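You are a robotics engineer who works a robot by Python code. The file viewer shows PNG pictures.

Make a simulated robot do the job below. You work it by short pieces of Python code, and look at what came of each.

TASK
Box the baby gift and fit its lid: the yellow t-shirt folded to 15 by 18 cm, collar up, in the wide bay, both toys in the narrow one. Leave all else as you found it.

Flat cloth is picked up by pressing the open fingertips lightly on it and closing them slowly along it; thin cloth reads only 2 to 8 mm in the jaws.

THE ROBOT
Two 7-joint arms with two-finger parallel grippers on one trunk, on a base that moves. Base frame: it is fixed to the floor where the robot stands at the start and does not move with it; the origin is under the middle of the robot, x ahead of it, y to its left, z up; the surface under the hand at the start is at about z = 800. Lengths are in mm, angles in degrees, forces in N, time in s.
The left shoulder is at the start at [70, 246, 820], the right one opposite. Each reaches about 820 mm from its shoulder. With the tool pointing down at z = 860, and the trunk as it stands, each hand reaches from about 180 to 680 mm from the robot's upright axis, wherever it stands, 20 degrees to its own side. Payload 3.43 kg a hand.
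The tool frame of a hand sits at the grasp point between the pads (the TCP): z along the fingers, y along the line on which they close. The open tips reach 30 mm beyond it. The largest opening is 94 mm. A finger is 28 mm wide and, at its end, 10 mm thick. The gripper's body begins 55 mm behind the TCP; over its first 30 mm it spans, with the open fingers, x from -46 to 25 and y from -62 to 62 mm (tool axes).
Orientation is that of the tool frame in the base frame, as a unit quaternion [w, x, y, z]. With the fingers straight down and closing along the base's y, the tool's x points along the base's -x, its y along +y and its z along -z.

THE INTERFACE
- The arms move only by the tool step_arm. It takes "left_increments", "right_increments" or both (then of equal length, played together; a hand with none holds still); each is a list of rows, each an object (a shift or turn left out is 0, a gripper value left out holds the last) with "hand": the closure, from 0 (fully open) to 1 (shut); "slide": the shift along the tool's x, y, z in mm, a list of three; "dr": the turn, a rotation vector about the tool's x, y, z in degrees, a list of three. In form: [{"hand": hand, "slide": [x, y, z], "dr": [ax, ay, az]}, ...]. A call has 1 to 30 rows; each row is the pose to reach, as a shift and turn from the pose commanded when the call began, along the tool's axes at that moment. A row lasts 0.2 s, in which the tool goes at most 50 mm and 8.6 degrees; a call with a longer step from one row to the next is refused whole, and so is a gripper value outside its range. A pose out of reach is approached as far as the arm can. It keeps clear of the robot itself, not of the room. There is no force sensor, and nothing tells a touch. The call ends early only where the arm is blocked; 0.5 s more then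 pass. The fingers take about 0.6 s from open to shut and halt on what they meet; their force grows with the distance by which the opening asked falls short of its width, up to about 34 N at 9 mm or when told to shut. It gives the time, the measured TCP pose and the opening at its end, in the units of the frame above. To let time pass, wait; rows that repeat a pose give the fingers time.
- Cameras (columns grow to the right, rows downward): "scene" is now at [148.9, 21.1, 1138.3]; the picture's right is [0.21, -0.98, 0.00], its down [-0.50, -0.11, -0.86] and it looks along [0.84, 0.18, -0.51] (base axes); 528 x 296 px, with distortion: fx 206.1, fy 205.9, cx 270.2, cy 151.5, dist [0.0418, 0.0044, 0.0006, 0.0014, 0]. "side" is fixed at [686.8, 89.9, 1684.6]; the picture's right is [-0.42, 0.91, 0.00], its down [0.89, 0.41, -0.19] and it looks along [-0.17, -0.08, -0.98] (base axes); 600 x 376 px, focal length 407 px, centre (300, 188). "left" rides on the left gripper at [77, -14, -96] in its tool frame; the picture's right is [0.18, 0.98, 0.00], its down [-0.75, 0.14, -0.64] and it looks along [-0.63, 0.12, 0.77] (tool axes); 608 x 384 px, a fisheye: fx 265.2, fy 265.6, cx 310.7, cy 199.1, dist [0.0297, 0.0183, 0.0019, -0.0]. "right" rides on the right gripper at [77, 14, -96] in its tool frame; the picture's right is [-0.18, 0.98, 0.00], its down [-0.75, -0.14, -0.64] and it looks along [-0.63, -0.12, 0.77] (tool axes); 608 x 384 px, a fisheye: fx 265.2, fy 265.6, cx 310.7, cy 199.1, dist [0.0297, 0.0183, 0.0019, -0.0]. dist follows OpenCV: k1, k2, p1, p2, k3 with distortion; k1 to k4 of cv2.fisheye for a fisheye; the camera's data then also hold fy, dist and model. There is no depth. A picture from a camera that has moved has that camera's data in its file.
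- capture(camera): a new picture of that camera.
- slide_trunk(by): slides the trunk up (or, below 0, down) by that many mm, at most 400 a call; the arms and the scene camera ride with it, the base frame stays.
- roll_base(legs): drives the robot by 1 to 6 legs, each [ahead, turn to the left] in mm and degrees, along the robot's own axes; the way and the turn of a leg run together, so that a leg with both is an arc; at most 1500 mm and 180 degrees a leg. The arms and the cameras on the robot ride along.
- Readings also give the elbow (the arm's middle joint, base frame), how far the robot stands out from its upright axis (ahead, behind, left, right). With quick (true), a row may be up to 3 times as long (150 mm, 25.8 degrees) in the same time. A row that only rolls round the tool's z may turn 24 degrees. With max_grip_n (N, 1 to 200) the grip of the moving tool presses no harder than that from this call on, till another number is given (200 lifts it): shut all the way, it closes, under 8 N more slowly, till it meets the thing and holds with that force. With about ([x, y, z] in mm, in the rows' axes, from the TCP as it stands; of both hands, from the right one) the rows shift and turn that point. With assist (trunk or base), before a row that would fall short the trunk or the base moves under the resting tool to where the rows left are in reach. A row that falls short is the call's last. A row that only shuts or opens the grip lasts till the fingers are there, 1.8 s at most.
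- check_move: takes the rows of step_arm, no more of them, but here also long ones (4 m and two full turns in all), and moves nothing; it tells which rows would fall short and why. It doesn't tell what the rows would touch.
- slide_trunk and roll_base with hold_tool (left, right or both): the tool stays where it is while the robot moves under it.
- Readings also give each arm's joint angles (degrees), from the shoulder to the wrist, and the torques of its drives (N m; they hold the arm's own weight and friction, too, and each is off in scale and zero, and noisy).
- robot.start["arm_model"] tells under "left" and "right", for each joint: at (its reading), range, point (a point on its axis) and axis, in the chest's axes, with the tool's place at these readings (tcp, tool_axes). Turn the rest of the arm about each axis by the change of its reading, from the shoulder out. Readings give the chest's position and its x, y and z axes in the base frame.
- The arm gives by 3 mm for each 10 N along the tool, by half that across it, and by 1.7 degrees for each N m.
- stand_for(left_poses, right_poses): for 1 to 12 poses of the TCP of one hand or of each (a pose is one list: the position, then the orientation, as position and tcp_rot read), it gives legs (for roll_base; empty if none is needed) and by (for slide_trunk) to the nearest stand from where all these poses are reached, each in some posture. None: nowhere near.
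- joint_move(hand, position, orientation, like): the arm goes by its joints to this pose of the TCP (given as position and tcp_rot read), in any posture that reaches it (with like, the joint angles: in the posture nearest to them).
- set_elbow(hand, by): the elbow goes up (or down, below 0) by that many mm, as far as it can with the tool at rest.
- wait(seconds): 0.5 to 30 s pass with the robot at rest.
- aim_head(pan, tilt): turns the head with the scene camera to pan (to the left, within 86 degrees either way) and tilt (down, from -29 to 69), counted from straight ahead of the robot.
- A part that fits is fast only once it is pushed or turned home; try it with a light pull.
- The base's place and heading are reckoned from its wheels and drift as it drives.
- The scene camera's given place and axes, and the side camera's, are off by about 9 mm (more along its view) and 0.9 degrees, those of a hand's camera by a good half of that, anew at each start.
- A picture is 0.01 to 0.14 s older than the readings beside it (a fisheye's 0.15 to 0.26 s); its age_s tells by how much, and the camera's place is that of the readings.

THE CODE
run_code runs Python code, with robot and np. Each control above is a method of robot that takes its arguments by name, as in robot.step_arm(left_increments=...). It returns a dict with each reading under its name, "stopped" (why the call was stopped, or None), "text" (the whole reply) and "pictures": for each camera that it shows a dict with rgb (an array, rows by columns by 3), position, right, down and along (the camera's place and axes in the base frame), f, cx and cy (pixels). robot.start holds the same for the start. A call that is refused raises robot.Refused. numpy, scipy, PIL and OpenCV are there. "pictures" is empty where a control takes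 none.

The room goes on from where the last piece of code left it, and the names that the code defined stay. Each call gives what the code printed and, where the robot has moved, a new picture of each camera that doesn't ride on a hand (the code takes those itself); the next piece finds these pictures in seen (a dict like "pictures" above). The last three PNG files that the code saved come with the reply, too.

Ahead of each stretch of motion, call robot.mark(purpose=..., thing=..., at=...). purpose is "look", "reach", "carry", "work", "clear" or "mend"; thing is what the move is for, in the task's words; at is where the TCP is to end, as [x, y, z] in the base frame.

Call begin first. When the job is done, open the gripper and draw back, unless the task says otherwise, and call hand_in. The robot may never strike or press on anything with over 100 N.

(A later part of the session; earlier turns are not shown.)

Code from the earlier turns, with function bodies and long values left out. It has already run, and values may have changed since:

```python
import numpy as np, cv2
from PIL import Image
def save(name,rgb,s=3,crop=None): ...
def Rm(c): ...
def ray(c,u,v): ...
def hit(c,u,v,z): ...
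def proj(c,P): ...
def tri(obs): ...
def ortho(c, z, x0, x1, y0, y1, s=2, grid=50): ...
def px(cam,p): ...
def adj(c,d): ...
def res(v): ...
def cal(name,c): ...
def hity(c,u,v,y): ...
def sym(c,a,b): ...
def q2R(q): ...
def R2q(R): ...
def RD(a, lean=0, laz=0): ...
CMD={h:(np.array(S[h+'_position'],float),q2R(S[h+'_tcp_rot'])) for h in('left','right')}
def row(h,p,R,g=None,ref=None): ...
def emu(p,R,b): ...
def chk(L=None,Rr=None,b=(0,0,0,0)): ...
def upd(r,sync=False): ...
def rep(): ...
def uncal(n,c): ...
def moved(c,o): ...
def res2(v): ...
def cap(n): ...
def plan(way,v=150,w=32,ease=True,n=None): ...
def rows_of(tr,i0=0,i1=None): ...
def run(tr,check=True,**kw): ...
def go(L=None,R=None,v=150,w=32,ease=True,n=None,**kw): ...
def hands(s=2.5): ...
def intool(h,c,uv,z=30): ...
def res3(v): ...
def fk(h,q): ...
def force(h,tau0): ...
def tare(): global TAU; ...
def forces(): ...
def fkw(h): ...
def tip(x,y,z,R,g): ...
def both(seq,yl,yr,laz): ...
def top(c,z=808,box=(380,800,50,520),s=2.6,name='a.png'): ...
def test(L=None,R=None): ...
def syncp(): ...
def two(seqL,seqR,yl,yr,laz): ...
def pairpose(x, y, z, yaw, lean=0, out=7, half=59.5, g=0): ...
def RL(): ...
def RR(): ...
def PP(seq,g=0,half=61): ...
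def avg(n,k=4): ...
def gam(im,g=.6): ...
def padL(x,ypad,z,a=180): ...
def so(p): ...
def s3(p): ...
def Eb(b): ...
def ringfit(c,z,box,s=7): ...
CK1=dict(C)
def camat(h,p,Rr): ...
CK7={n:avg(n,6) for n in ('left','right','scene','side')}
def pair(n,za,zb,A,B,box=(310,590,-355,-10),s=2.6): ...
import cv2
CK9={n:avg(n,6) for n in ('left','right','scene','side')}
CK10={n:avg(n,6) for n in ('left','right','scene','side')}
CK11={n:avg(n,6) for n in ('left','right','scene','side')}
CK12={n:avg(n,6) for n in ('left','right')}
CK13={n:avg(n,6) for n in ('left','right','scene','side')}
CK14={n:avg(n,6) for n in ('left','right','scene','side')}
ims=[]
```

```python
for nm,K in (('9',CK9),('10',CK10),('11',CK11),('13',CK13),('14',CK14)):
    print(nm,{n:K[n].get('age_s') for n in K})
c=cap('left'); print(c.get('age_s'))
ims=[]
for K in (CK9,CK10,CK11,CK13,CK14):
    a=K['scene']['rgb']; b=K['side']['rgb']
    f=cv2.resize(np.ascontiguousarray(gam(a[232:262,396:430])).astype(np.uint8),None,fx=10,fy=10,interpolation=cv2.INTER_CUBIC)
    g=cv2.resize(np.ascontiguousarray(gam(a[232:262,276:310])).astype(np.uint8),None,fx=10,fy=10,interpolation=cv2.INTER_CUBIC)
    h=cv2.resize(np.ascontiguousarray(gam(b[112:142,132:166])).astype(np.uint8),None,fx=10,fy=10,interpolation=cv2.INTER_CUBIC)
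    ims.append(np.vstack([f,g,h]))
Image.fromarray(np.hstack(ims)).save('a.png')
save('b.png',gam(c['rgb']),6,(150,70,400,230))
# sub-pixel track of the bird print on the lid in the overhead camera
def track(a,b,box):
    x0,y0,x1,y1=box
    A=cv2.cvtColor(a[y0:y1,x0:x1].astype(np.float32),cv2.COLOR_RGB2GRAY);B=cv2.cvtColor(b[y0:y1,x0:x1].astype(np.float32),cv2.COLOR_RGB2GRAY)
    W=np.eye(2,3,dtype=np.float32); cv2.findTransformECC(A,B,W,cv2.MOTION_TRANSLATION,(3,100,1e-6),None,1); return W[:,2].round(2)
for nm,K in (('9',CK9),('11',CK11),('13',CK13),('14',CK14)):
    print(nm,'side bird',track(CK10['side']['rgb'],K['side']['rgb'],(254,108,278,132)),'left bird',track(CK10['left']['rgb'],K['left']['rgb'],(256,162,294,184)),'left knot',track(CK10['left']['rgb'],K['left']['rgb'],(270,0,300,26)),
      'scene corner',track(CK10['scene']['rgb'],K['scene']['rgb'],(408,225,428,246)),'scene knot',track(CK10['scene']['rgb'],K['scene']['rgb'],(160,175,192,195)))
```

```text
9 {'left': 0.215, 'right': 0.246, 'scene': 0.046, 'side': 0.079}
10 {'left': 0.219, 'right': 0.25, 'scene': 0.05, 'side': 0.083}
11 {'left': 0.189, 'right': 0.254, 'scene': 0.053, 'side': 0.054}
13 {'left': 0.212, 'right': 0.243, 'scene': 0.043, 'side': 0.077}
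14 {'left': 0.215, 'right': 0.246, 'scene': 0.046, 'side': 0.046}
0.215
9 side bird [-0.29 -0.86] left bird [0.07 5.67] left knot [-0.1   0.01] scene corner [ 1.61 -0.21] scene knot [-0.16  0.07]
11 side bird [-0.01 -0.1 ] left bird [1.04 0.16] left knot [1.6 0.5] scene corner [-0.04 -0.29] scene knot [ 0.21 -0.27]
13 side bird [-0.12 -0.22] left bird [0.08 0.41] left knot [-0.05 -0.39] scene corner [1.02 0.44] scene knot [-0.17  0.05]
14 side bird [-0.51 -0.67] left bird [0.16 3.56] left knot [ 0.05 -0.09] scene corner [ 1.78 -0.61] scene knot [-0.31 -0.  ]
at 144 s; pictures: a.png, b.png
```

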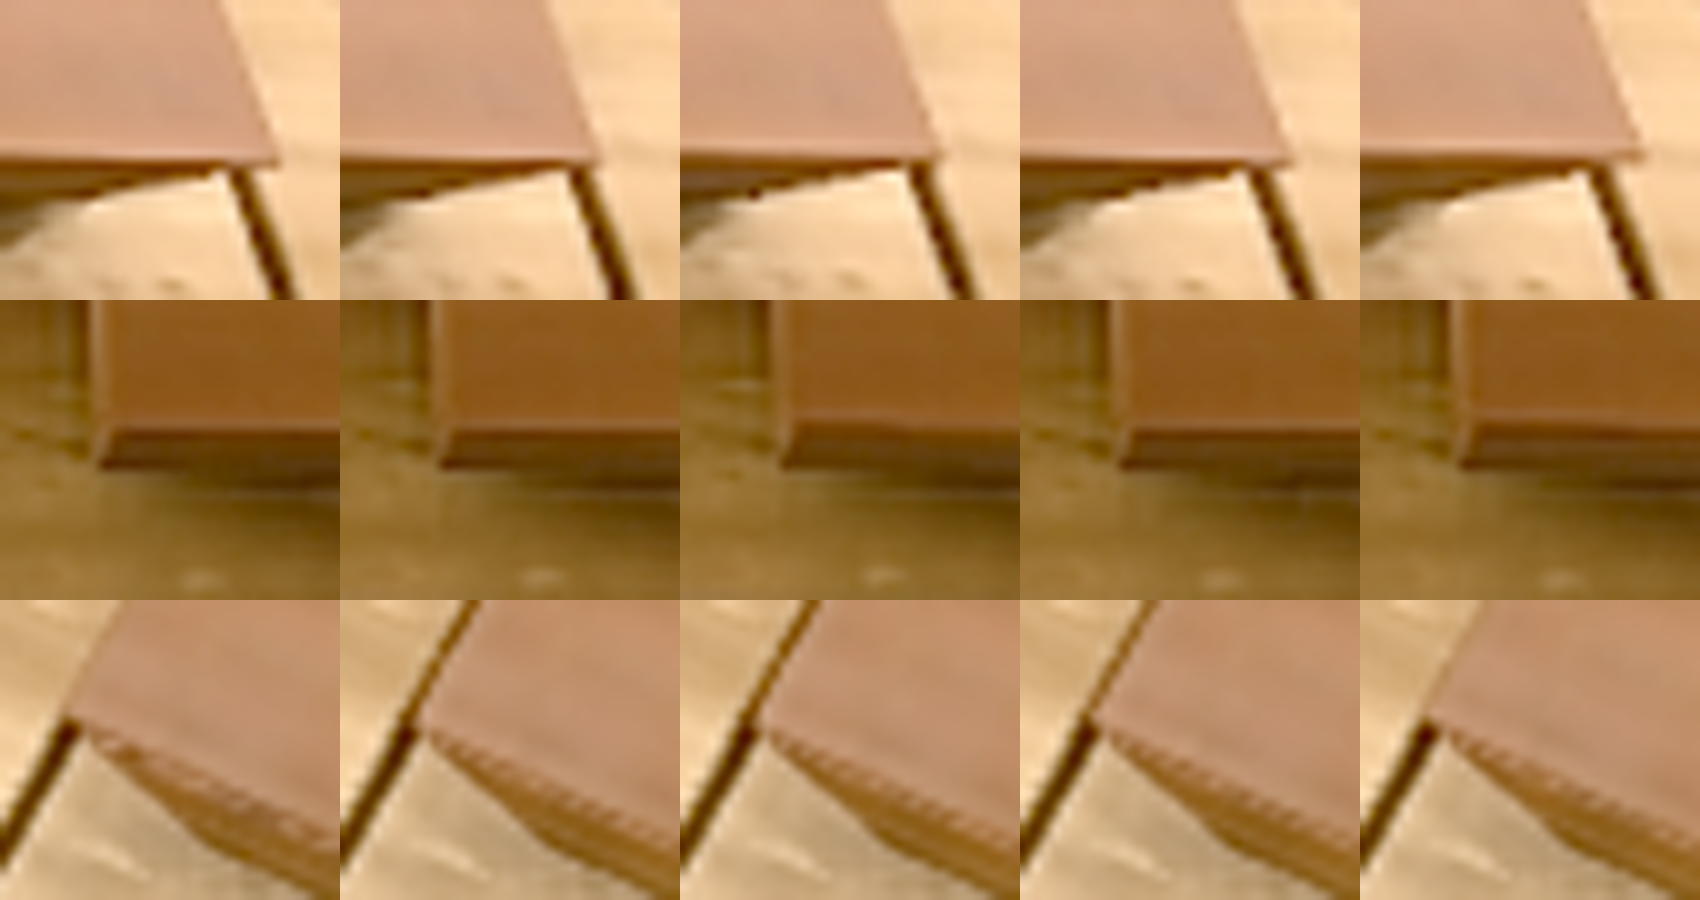

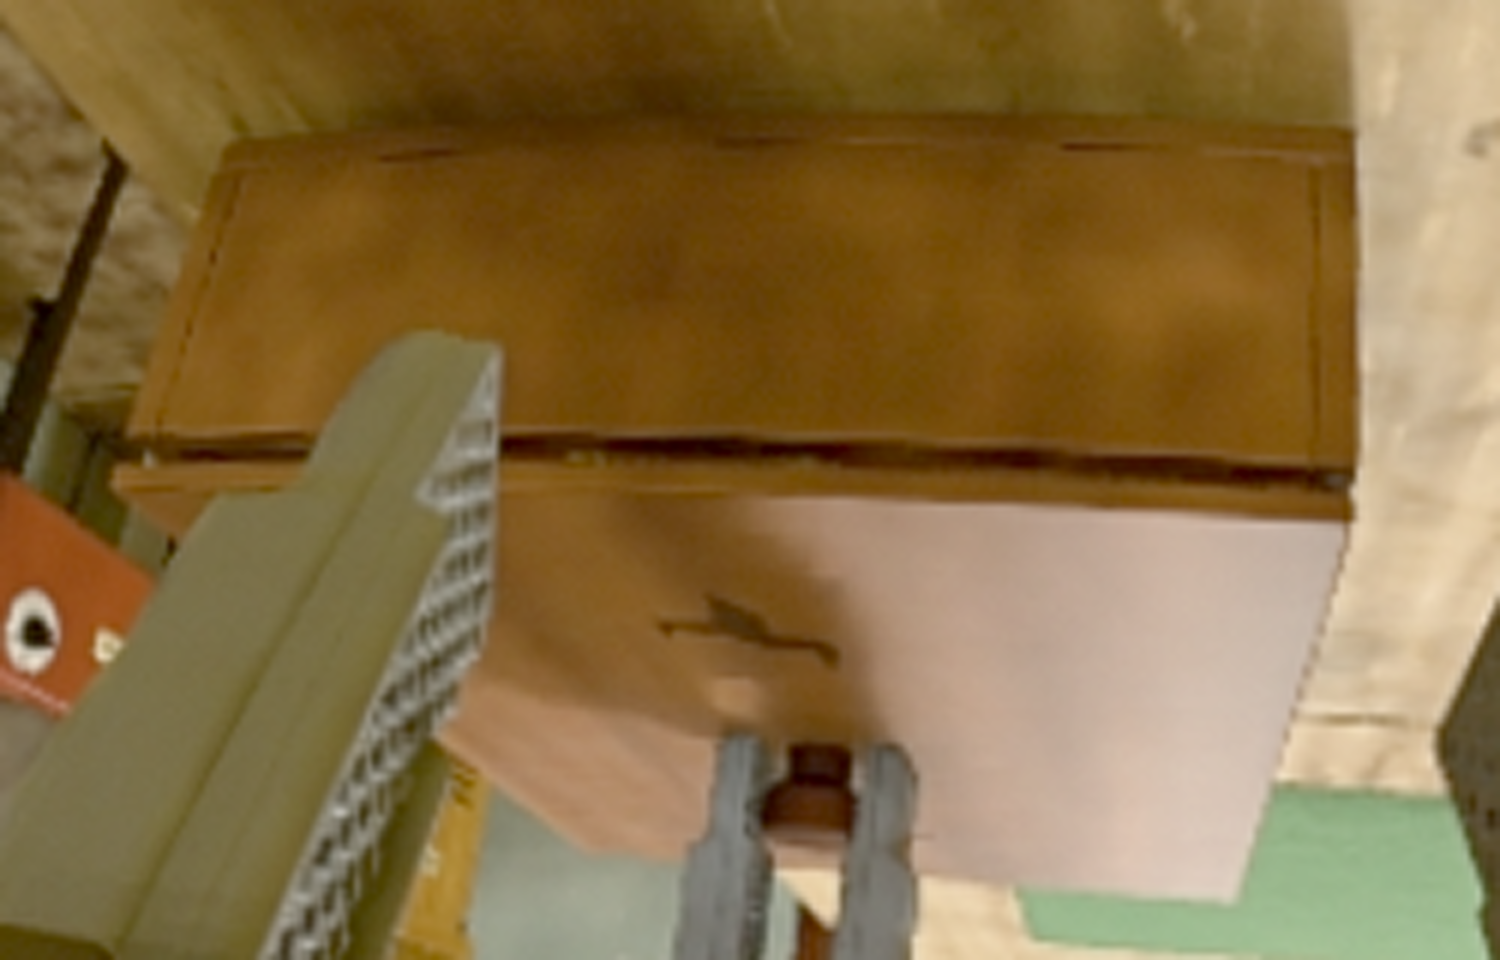

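```python
robot.mark(purpose='mend',thing='lid',at=[450,-184,908])
go(R=[tip(450,-182.7,897,RD(270),0)],n=2,ease=False)
go(R=[tip(450.2,-182.7,882,RD(270),0),tip(450.2,-182.7,874.5,RD(270),0)],n=5,ease=True)
forces()
CK15={n:avg(n,4) for n in ('left','scene','side')}
save('a.png',gam(CK15['left']['rgb']),6,(150,70,400,230))
Image.fromarray(pair('side',872.5,878,CK1,CK15)).save('d.png')
Image.fromarray(pair('scene',872.5,878,CK7,CK15)).save('b.png')
```

```text
t 145.2 stopped None base [136.5, 11.9, -7.7] chest [134.7, 8.5, 1139.0]
left [527.4  91.  962.3] err [ 2.9 -0.6 -0.3] [-0.  -0.1  0.6] gap 92.7 
   q [82.0, 71.0, 94.7, 129.6, -49.6, -73.9, -23.8] tau [10.67, 0.8, 8.03, 0.71, 0.21, 0.45, 0.07]
right [ 451.3 -183.7  928. ] err [ 1.3 -1.   1. ] [-0.1  0.1  0.2] gap 27.0 
   q [102.2, 56.1, 73.8, 137.1, -60.1, -97.3, 12.0] tau [10.07, -0.01, 8.77, -0.57, 0.07, -0.19, -0.01]
t 146.6 stopped None base [136.5, 11.9, -7.7] chest [133.7, 10.1, 1138.4]
left [526.7  91.8 964. ] err [2.2 0.2 1.4] [-0.  -0.1  0.6] gap 92.7 
   q [82.0, 71.0, 94.6, 129.6, -49.7, -73.8, -23.9] tau [10.06, 0.58, 7.65, 0.63, 0.26, 0.49, 0.01]
right [ 448.5 -184.8  908.5] err [-1.7 -2.1  4. ] [0. 0. 0.] gap 27.0 
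   q [100.0, 55.8, 72.0, 136.8, -64.6, -94.9, 11.4] tau [6.94, -0.48, 4.88, 0.78, -0.04, 0.44, 0.01]
F {'left': (array([-0.1,  0.9,  1.3]), 0.7), 'right': (array([-0.6, -2. , 11.3]), 10.6)}
at 147 s; pictures: scene, side, a.png, d.png, b.png
```

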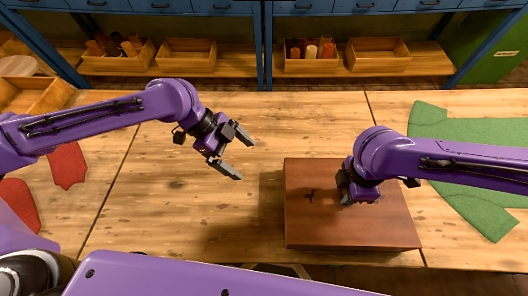

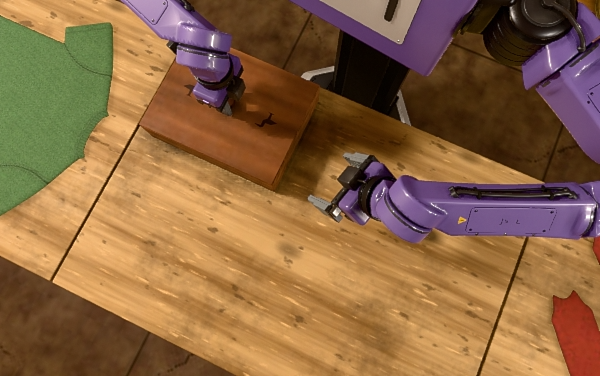

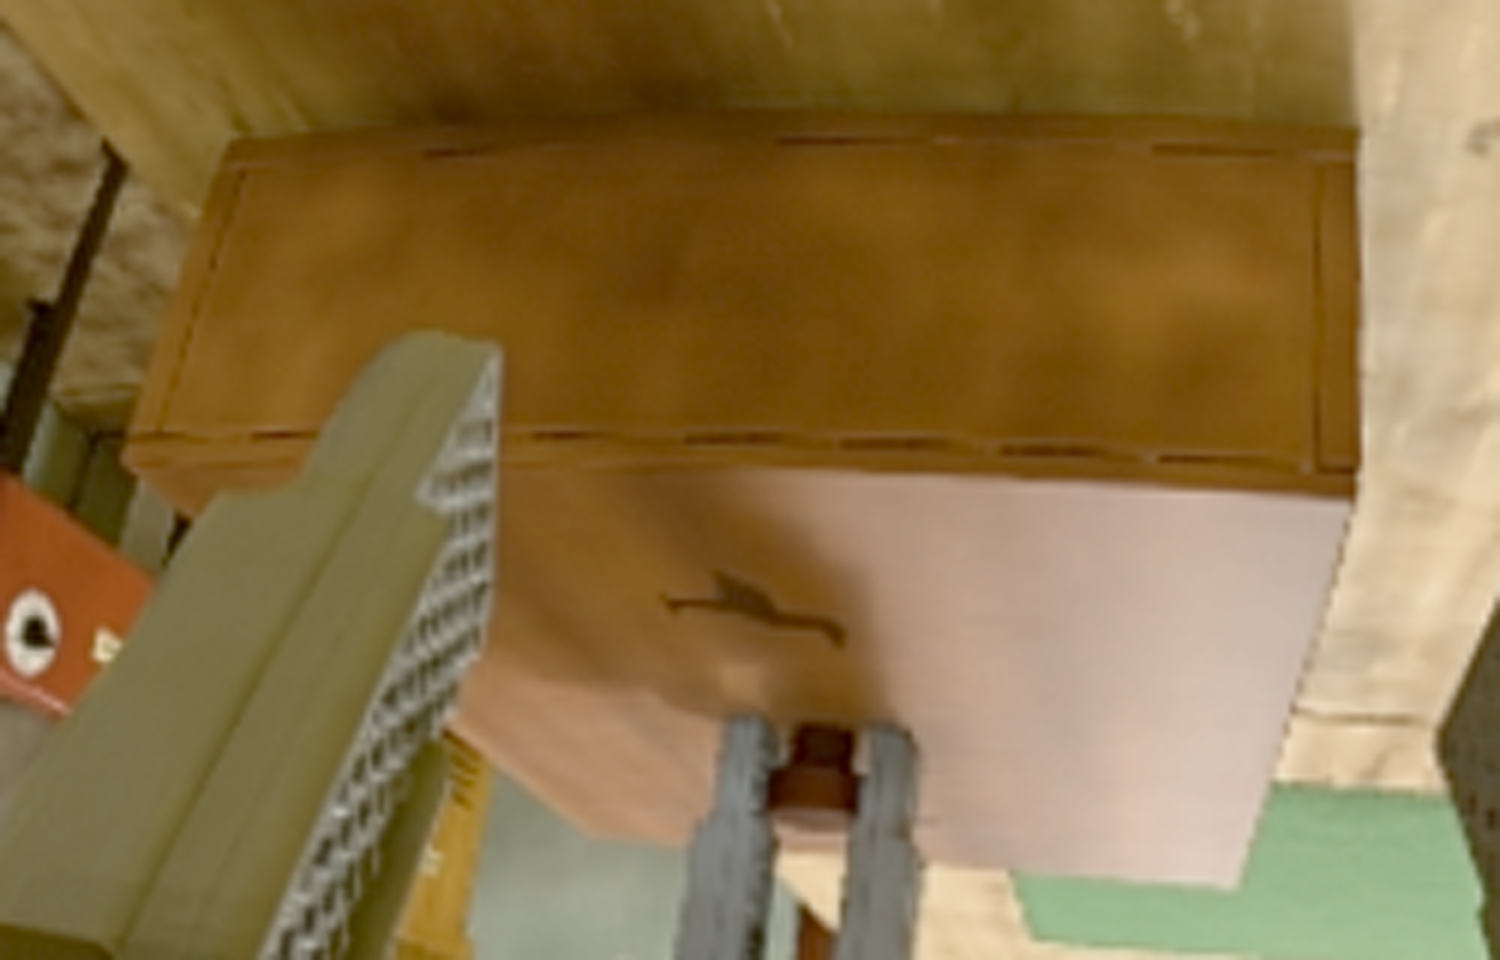

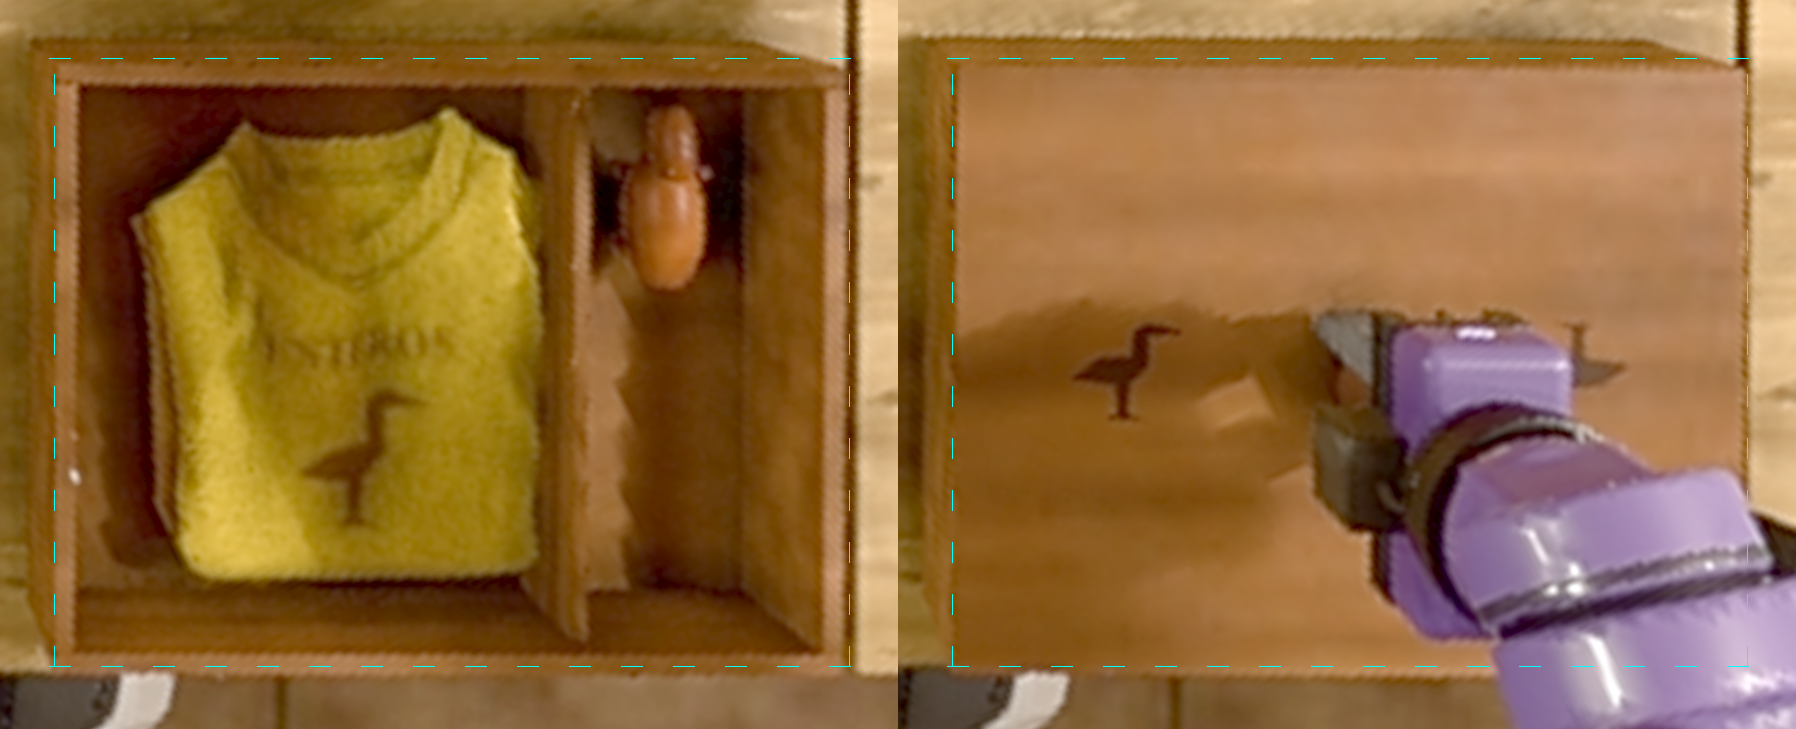

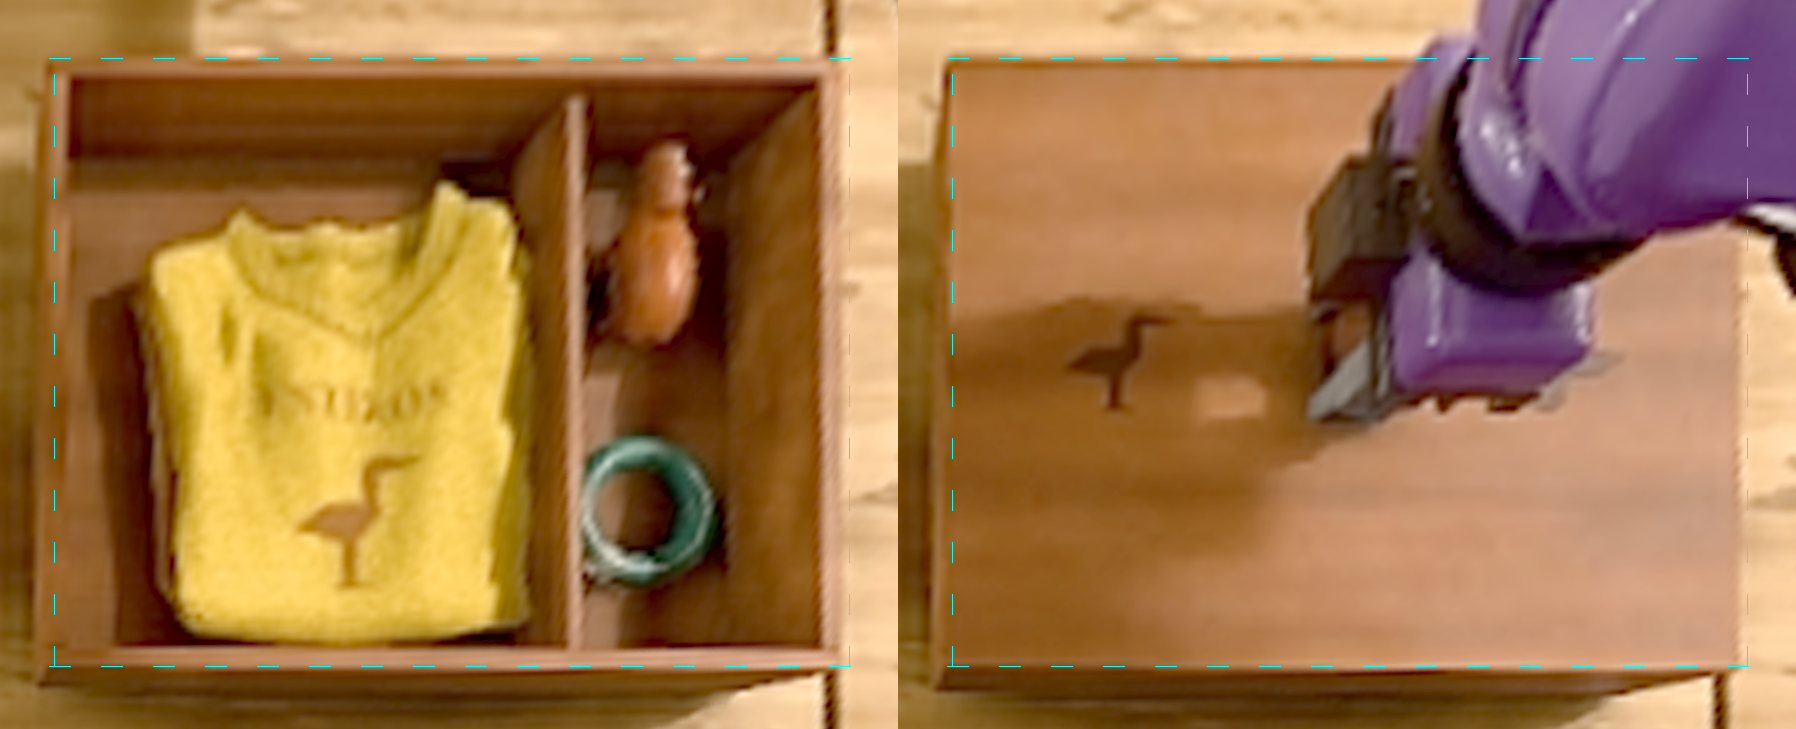

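```python
robot.mark(purpose='work',thing='lid',at=[450,-184,908])
W=lambda z:tip(450.2,-182.7,z,RD(270),0)
ok=run({'right':[W(868),W(862),W(859.5),W(859.5),W(859.5)]}); rep(); forces()
CK16={n:avg(n,4) for n in ('left','right')}
if ok:
    ok=run({'right':[W(867),W(874),W(877.5),W(879),W(879.8),W(879.8),W(879.8)]}); rep(); forces()
CK17={n:avg(n,6) for n in ('left','right','scene','side')}
save('a.png',gam(CK16['left']['rgb']),6,(150,70,400,230))
save('b.png',gam(CK17['left']['rgb']),6,(150,70,400,230))
```

```text
STOP time: 148.0
left_position: [526.8, 92.1, 962.5]
left_tcp_rot: [0.184, 0.754, 0.583, -0.238]
left_finger_gap: 92.7
left_joint angles: [82.0, 71.0, 94.6, 129.5, -49.6, -73.9, -23.9]
left_joint torques: [11.29, 1.6, 8.2, 0.35, 0.31, 0.38, 0.07]
left_elbow: [389.0, 489.4, 1121.0]
right_position: [451.5, -183.7, 908.8]
right_tcp_rot: [0.0, 0.708, -0.706, 0.0]
right_finger_gap: 27.0
right_joint angles: [101.0, 55.5, 71.4, 136.5, -64.2, -94.6, 11.1]
right_joint torques: [9.61, -0.17, 7.72, -2.22, -0.46, 0.12, 0.07]
right_elbow: [328.1, -490.4, 1163.1]
right joints allow a turn about the tool's z of: [260.0, -190.0]
trunk travel left (down, up): [-719.0, 121.0]
robot x, y, heading: [136.4, 11.9, -7.6]
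stands out: [448.0, 272.0, 577.0, 539.0]
chest position: [134.3, 9.2, 1137.7]
chest axes: [[0.9913, -0.1314, -0.0001], [0.1314, 0.9913, 0.0], [0.0001, -0.0001, 1.0]]
head pan, tilt: [8.1, 58.1]
stopped in row 5 (right hand): the arm was blocked; the commanded pose is now the measured one
t 148.0 stopped stopped in row 5 (right hand): the arm was blocked; the commanded pose is now the measured one base [136.4, 11.9, -7.6] chest [134.3, 9.2, 1137.7]
left [526.8  92.1 962.5] err [0. 0. 0.] [0. 0. 0.] gap 92.7 
   q [82.0, 71.0, 94.6, 129.5, -49.6, -73.9, -23.9] tau [11.29, 1.6, 8.2, 0.35, 0.31, 0.38, 0.07]
right [ 451.5 -183.7  908.8] err [0. 0. 0.] [0. 0. 0.] gap 27.0 
   q [101.0, 55.5, 71.4, 136.5, -64.2, -94.6, 11.1] tau [9.61, -0.17, 7.72, -2.22, -0.46, 0.12, 0.07]
F {'left': (array([ 0. , -2.2, -2.1]), -0.4), 'right': (array([-3.8, -0.7,  3.6]), 0.6)}
at 148 s; pictures: scene, side, a.png, b.png
```

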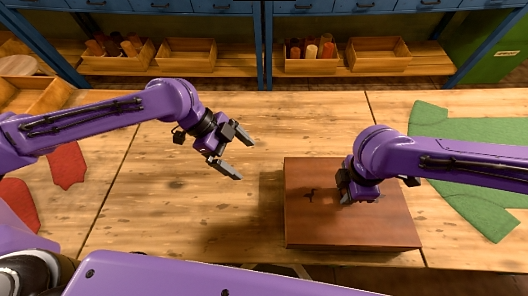

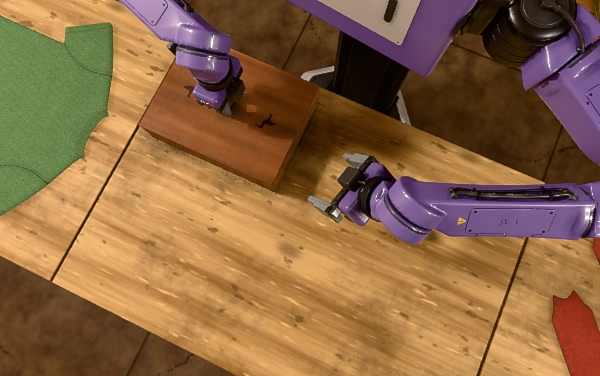

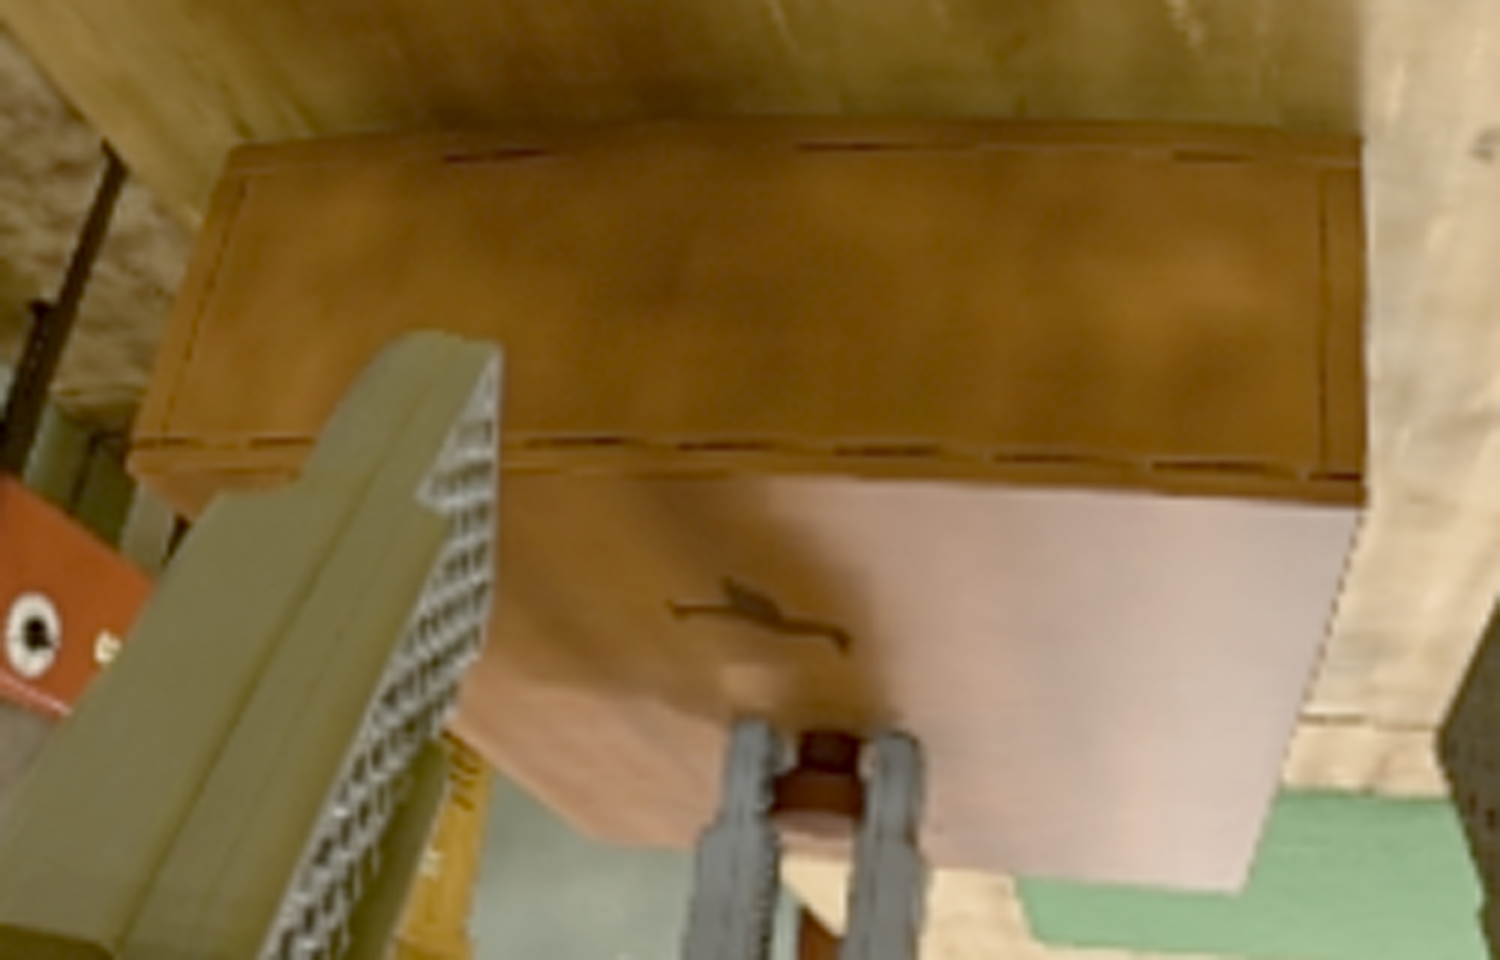

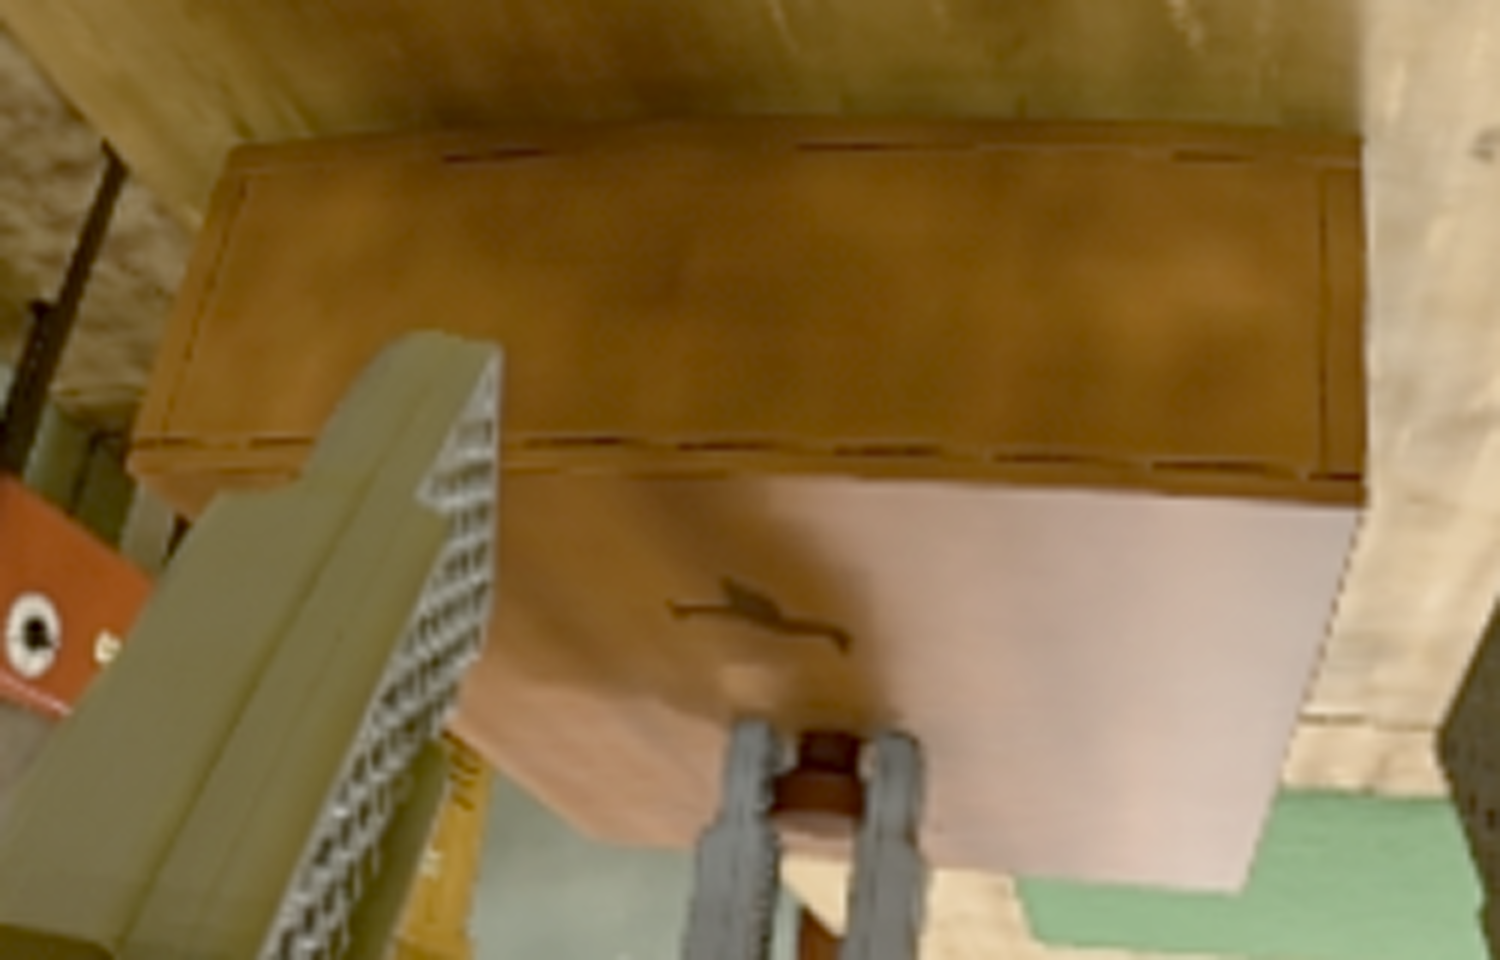

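```python
p,Rr=CMD['right']; P17=p.copy()
ok=run({'right':[(p+[0,0,1.2],Rr,0),(p+[0,0,2.2],Rr,0),(p+[0,0,2.2],Rr,0),(p+[0,0,2.2],Rr,0)]}); rep(); forces()
CK18={n:avg(n,6) for n in ('left','right','scene','side')}
save('b.png',gam(CK18['left']['rgb']),6,(150,70,400,230))
```

```text
t 149.0 stopped None base [136.5, 11.9, -7.7] chest [134.6, 9.0, 1139.2]
left [527.5  91.6 961.7] err [ 0.7 -0.5 -0.8] [ 0.  -0.1  0.1] gap 92.7 
   q [82.0, 71.0, 94.6, 129.5, -49.6, -73.9, -23.9] tau [10.29, 0.61, 7.84, 0.54, 0.25, 0.45, 0.04]
right [ 451.7 -186.1  910. ] err [ 0.2 -2.4 -1. ] [-0.1  0.4 -0.1] gap 27.0 
   q [101.1, 55.5, 71.4, 136.2, -63.7, -94.6, 10.7] tau [10.5, 0.16, 9.21, -1.47, -0.33, -0.45, 0.02]
F {'left': (array([-0.1,  0.3,  0.7]), 0.5), 'right': (array([-1.6,  2.7, -3.1]), -3.8)}
at 149 s; pictures: scene, side, b.png
```

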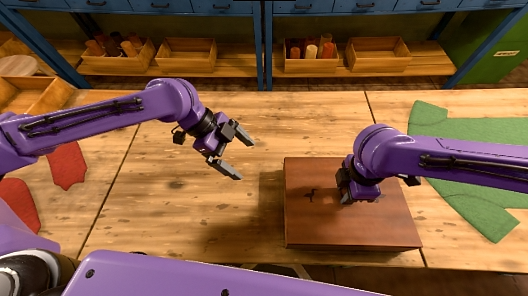

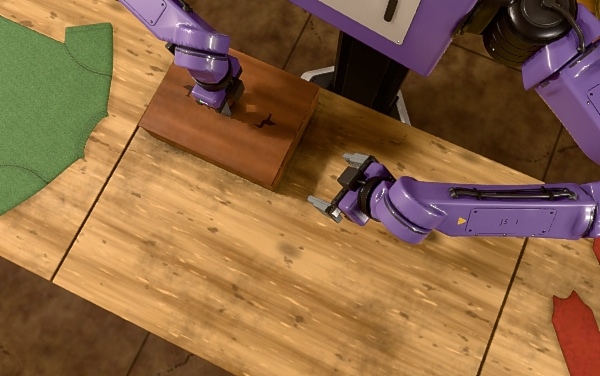

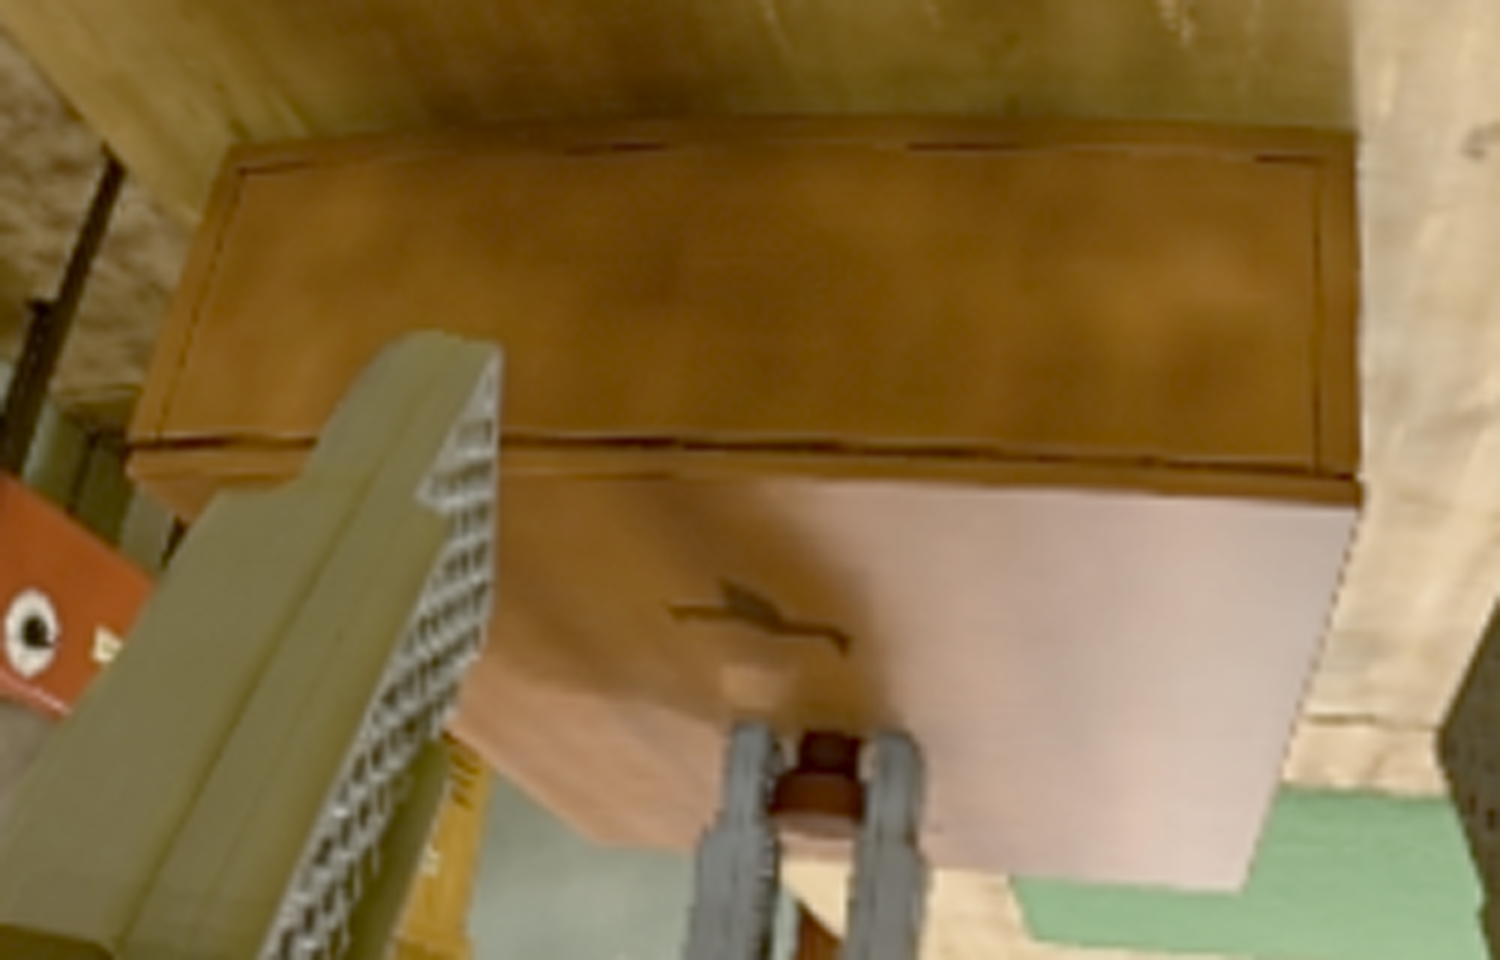

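```python
p,Rr=CMD['right']
ok=run({'right':[(p+[0,0,2],Rr,0),(p+[0,0,2],Rr,0),(p+[0,0,2],Rr,0)]}); rep(); forces()
CK19={n:avg(n,6) for n in ('left','right','scene','side')}
save('b.png',gam(CK19['left']['rgb']),6,(150,70,400,230))
for nm,K in (('10',CK10),('15',CK15),('17',CK17),('18',CK18),('19',CK19)):
    print(nm,'side bird',track(CK15['side']['rgb'],K['side']['rgb'],(254,108,278,132)),'left bird',track(CK15['left']['rgb'],K['left']['rgb'],(256,162,294,184)),'left knot',track(CK15['left']['rgb'],K['left']['rgb'],(270,0,300,26)),
      'box corner',track(CK15['left']['rgb'],K['left']['rgb'],(360,84,386,112)))
```

```text
t 149.7 stopped None base [136.5, 11.9, -7.7] chest [134.7, 8.9, 1139.3]
left [527.6  91.5 961.6] err [ 0.8 -0.6 -0.9] [ 0.  -0.1  0.1] gap 92.7 
   q [82.0, 71.0, 94.6, 129.5, -49.6, -73.9, -23.9] tau [10.56, 0.81, 7.99, 0.29, 0.23, 0.42, 0.0]
right [ 452.8 -186.   910.7] err [ 1.3 -2.3 -2.3] [-0.1  0.2  0. ] gap 27.0 
   q [101.4, 55.4, 71.5, 136.1, -63.2, -94.8, 10.8] tau [10.87, 0.37, 9.45, -0.56, -0.29, -0.11, 0.03]
F {'left': (array([-0.4, -0.3,  0.1]), 0.3), 'right': (array([-1.5,  1. , -4.1]), -5.0)}
10 side bird [ 0.48 -0.15] left bird [-1.31  0.02] left knot [-0.47  0.43] box corner [-0.35  0.48]
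15 side bird [-0. -0.] left bird [0. 0.] left knot [-0. -0.] box corner [-0.  0.]
17 side bird [-0.21  0.86] left bird [1.03 1.02] left knot [0.96 1.05] box corner [0.91 0.85]
18 side bird [-0.69  0.69] left bird [1.01 1.25] left knot [-0.73  1.02] box corner [-0.09  0.86]
19 side bird [-1.03  0.65] left bird [1.32 2.41] left knot [-0.84  0.81] box corner [0.4  1.37]
at 150 s; pictures: scene, side, b.png
```

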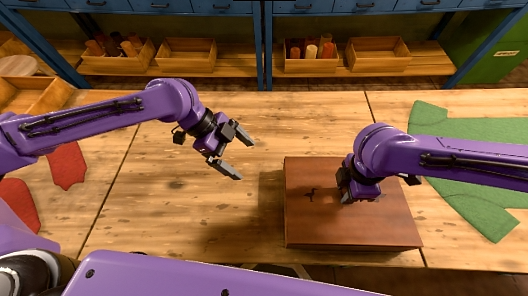

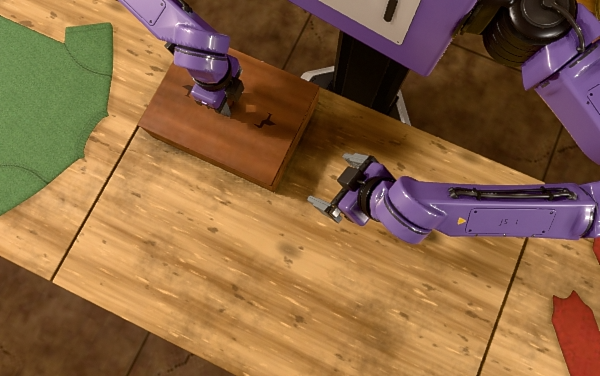

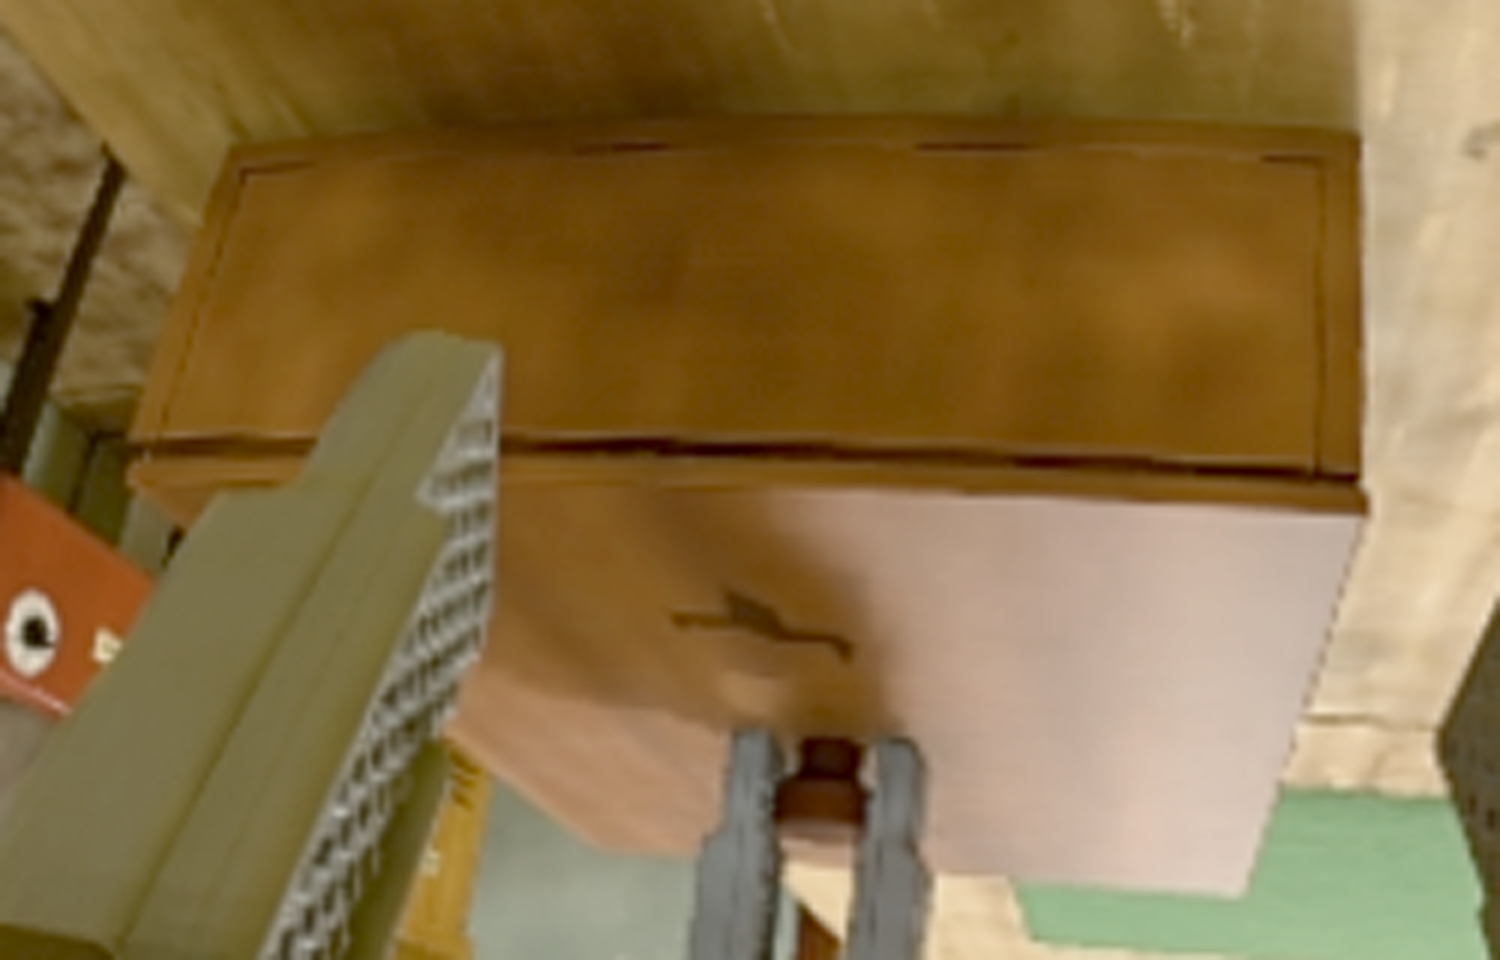

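```python
robot.mark(purpose='mend',thing='lid',at=[450,-184,908])
p,Rr=CMD['right']
Q=lambda z:(np.array([P17[0]-1.8,P17[1]+1.0,z]),Rr,0)
ok=run({'right':[Q(919),Q(925),Q(922),Q(916),Q(911),Q(907),Q(905)]}); rep(); forces()
CK20={n:avg(n,6) for n in ('left','right','scene','side')}
save('b.png',gam(CK20['left']['rgb']),6,(150,70,400,230))
for nm,K in (('20',CK20),):
    print(nm,'side bird',track(CK15['side']['rgb'],K['side']['rgb'],(254,108,278,132)),'left bird',track(CK15['left']['rgb'],K['left']['rgb'],(256,162,294,184)),'left knot',track(CK15['left']['rgb'],K['left']['rgb'],(270,0,300,26)),
      'box corner',track(CK15['left']['rgb'],K['left']['rgb'],(360,84,386,112)))
```

```text
t 151.4 stopped None base [136.5, 11.9, -7.7] chest [132.8, 9.6, 1138.1]
left [526.1  91.4 962.1] err [-0.7 -0.7 -0.4] [-0.1 -0.2  0.2] gap 92.7 
   q [81.9, 71.0, 94.6, 129.5, -49.7, -73.8, -24.0] tau [9.87, 0.66, 8.03, 0.54, 0.2, 0.52, 0.02]
right [ 449.9 -184.   908.5] err [ 0.2 -1.3  3.5] [-0.1  0.1 -0.2] gap 27.0 
   q [101.5, 55.1, 70.6, 136.3, -64.4, -93.9, 10.9] tau [6.63, -1.54, 4.32, -0.01, -0.01, 0.7, 0.07]
F {'left': (array([-0.5,  0.9,  1.2]), 0.6), 'right': (array([-1.5, -3.9, 14.1]), 12.3)}
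20 side bird [0.08 0.6 ] left bird [0.35 0.3 ] left knot [-0.42  0.91] box corner [0.87 0.8 ]
at 151 s; pictures: scene, side, b.png
```

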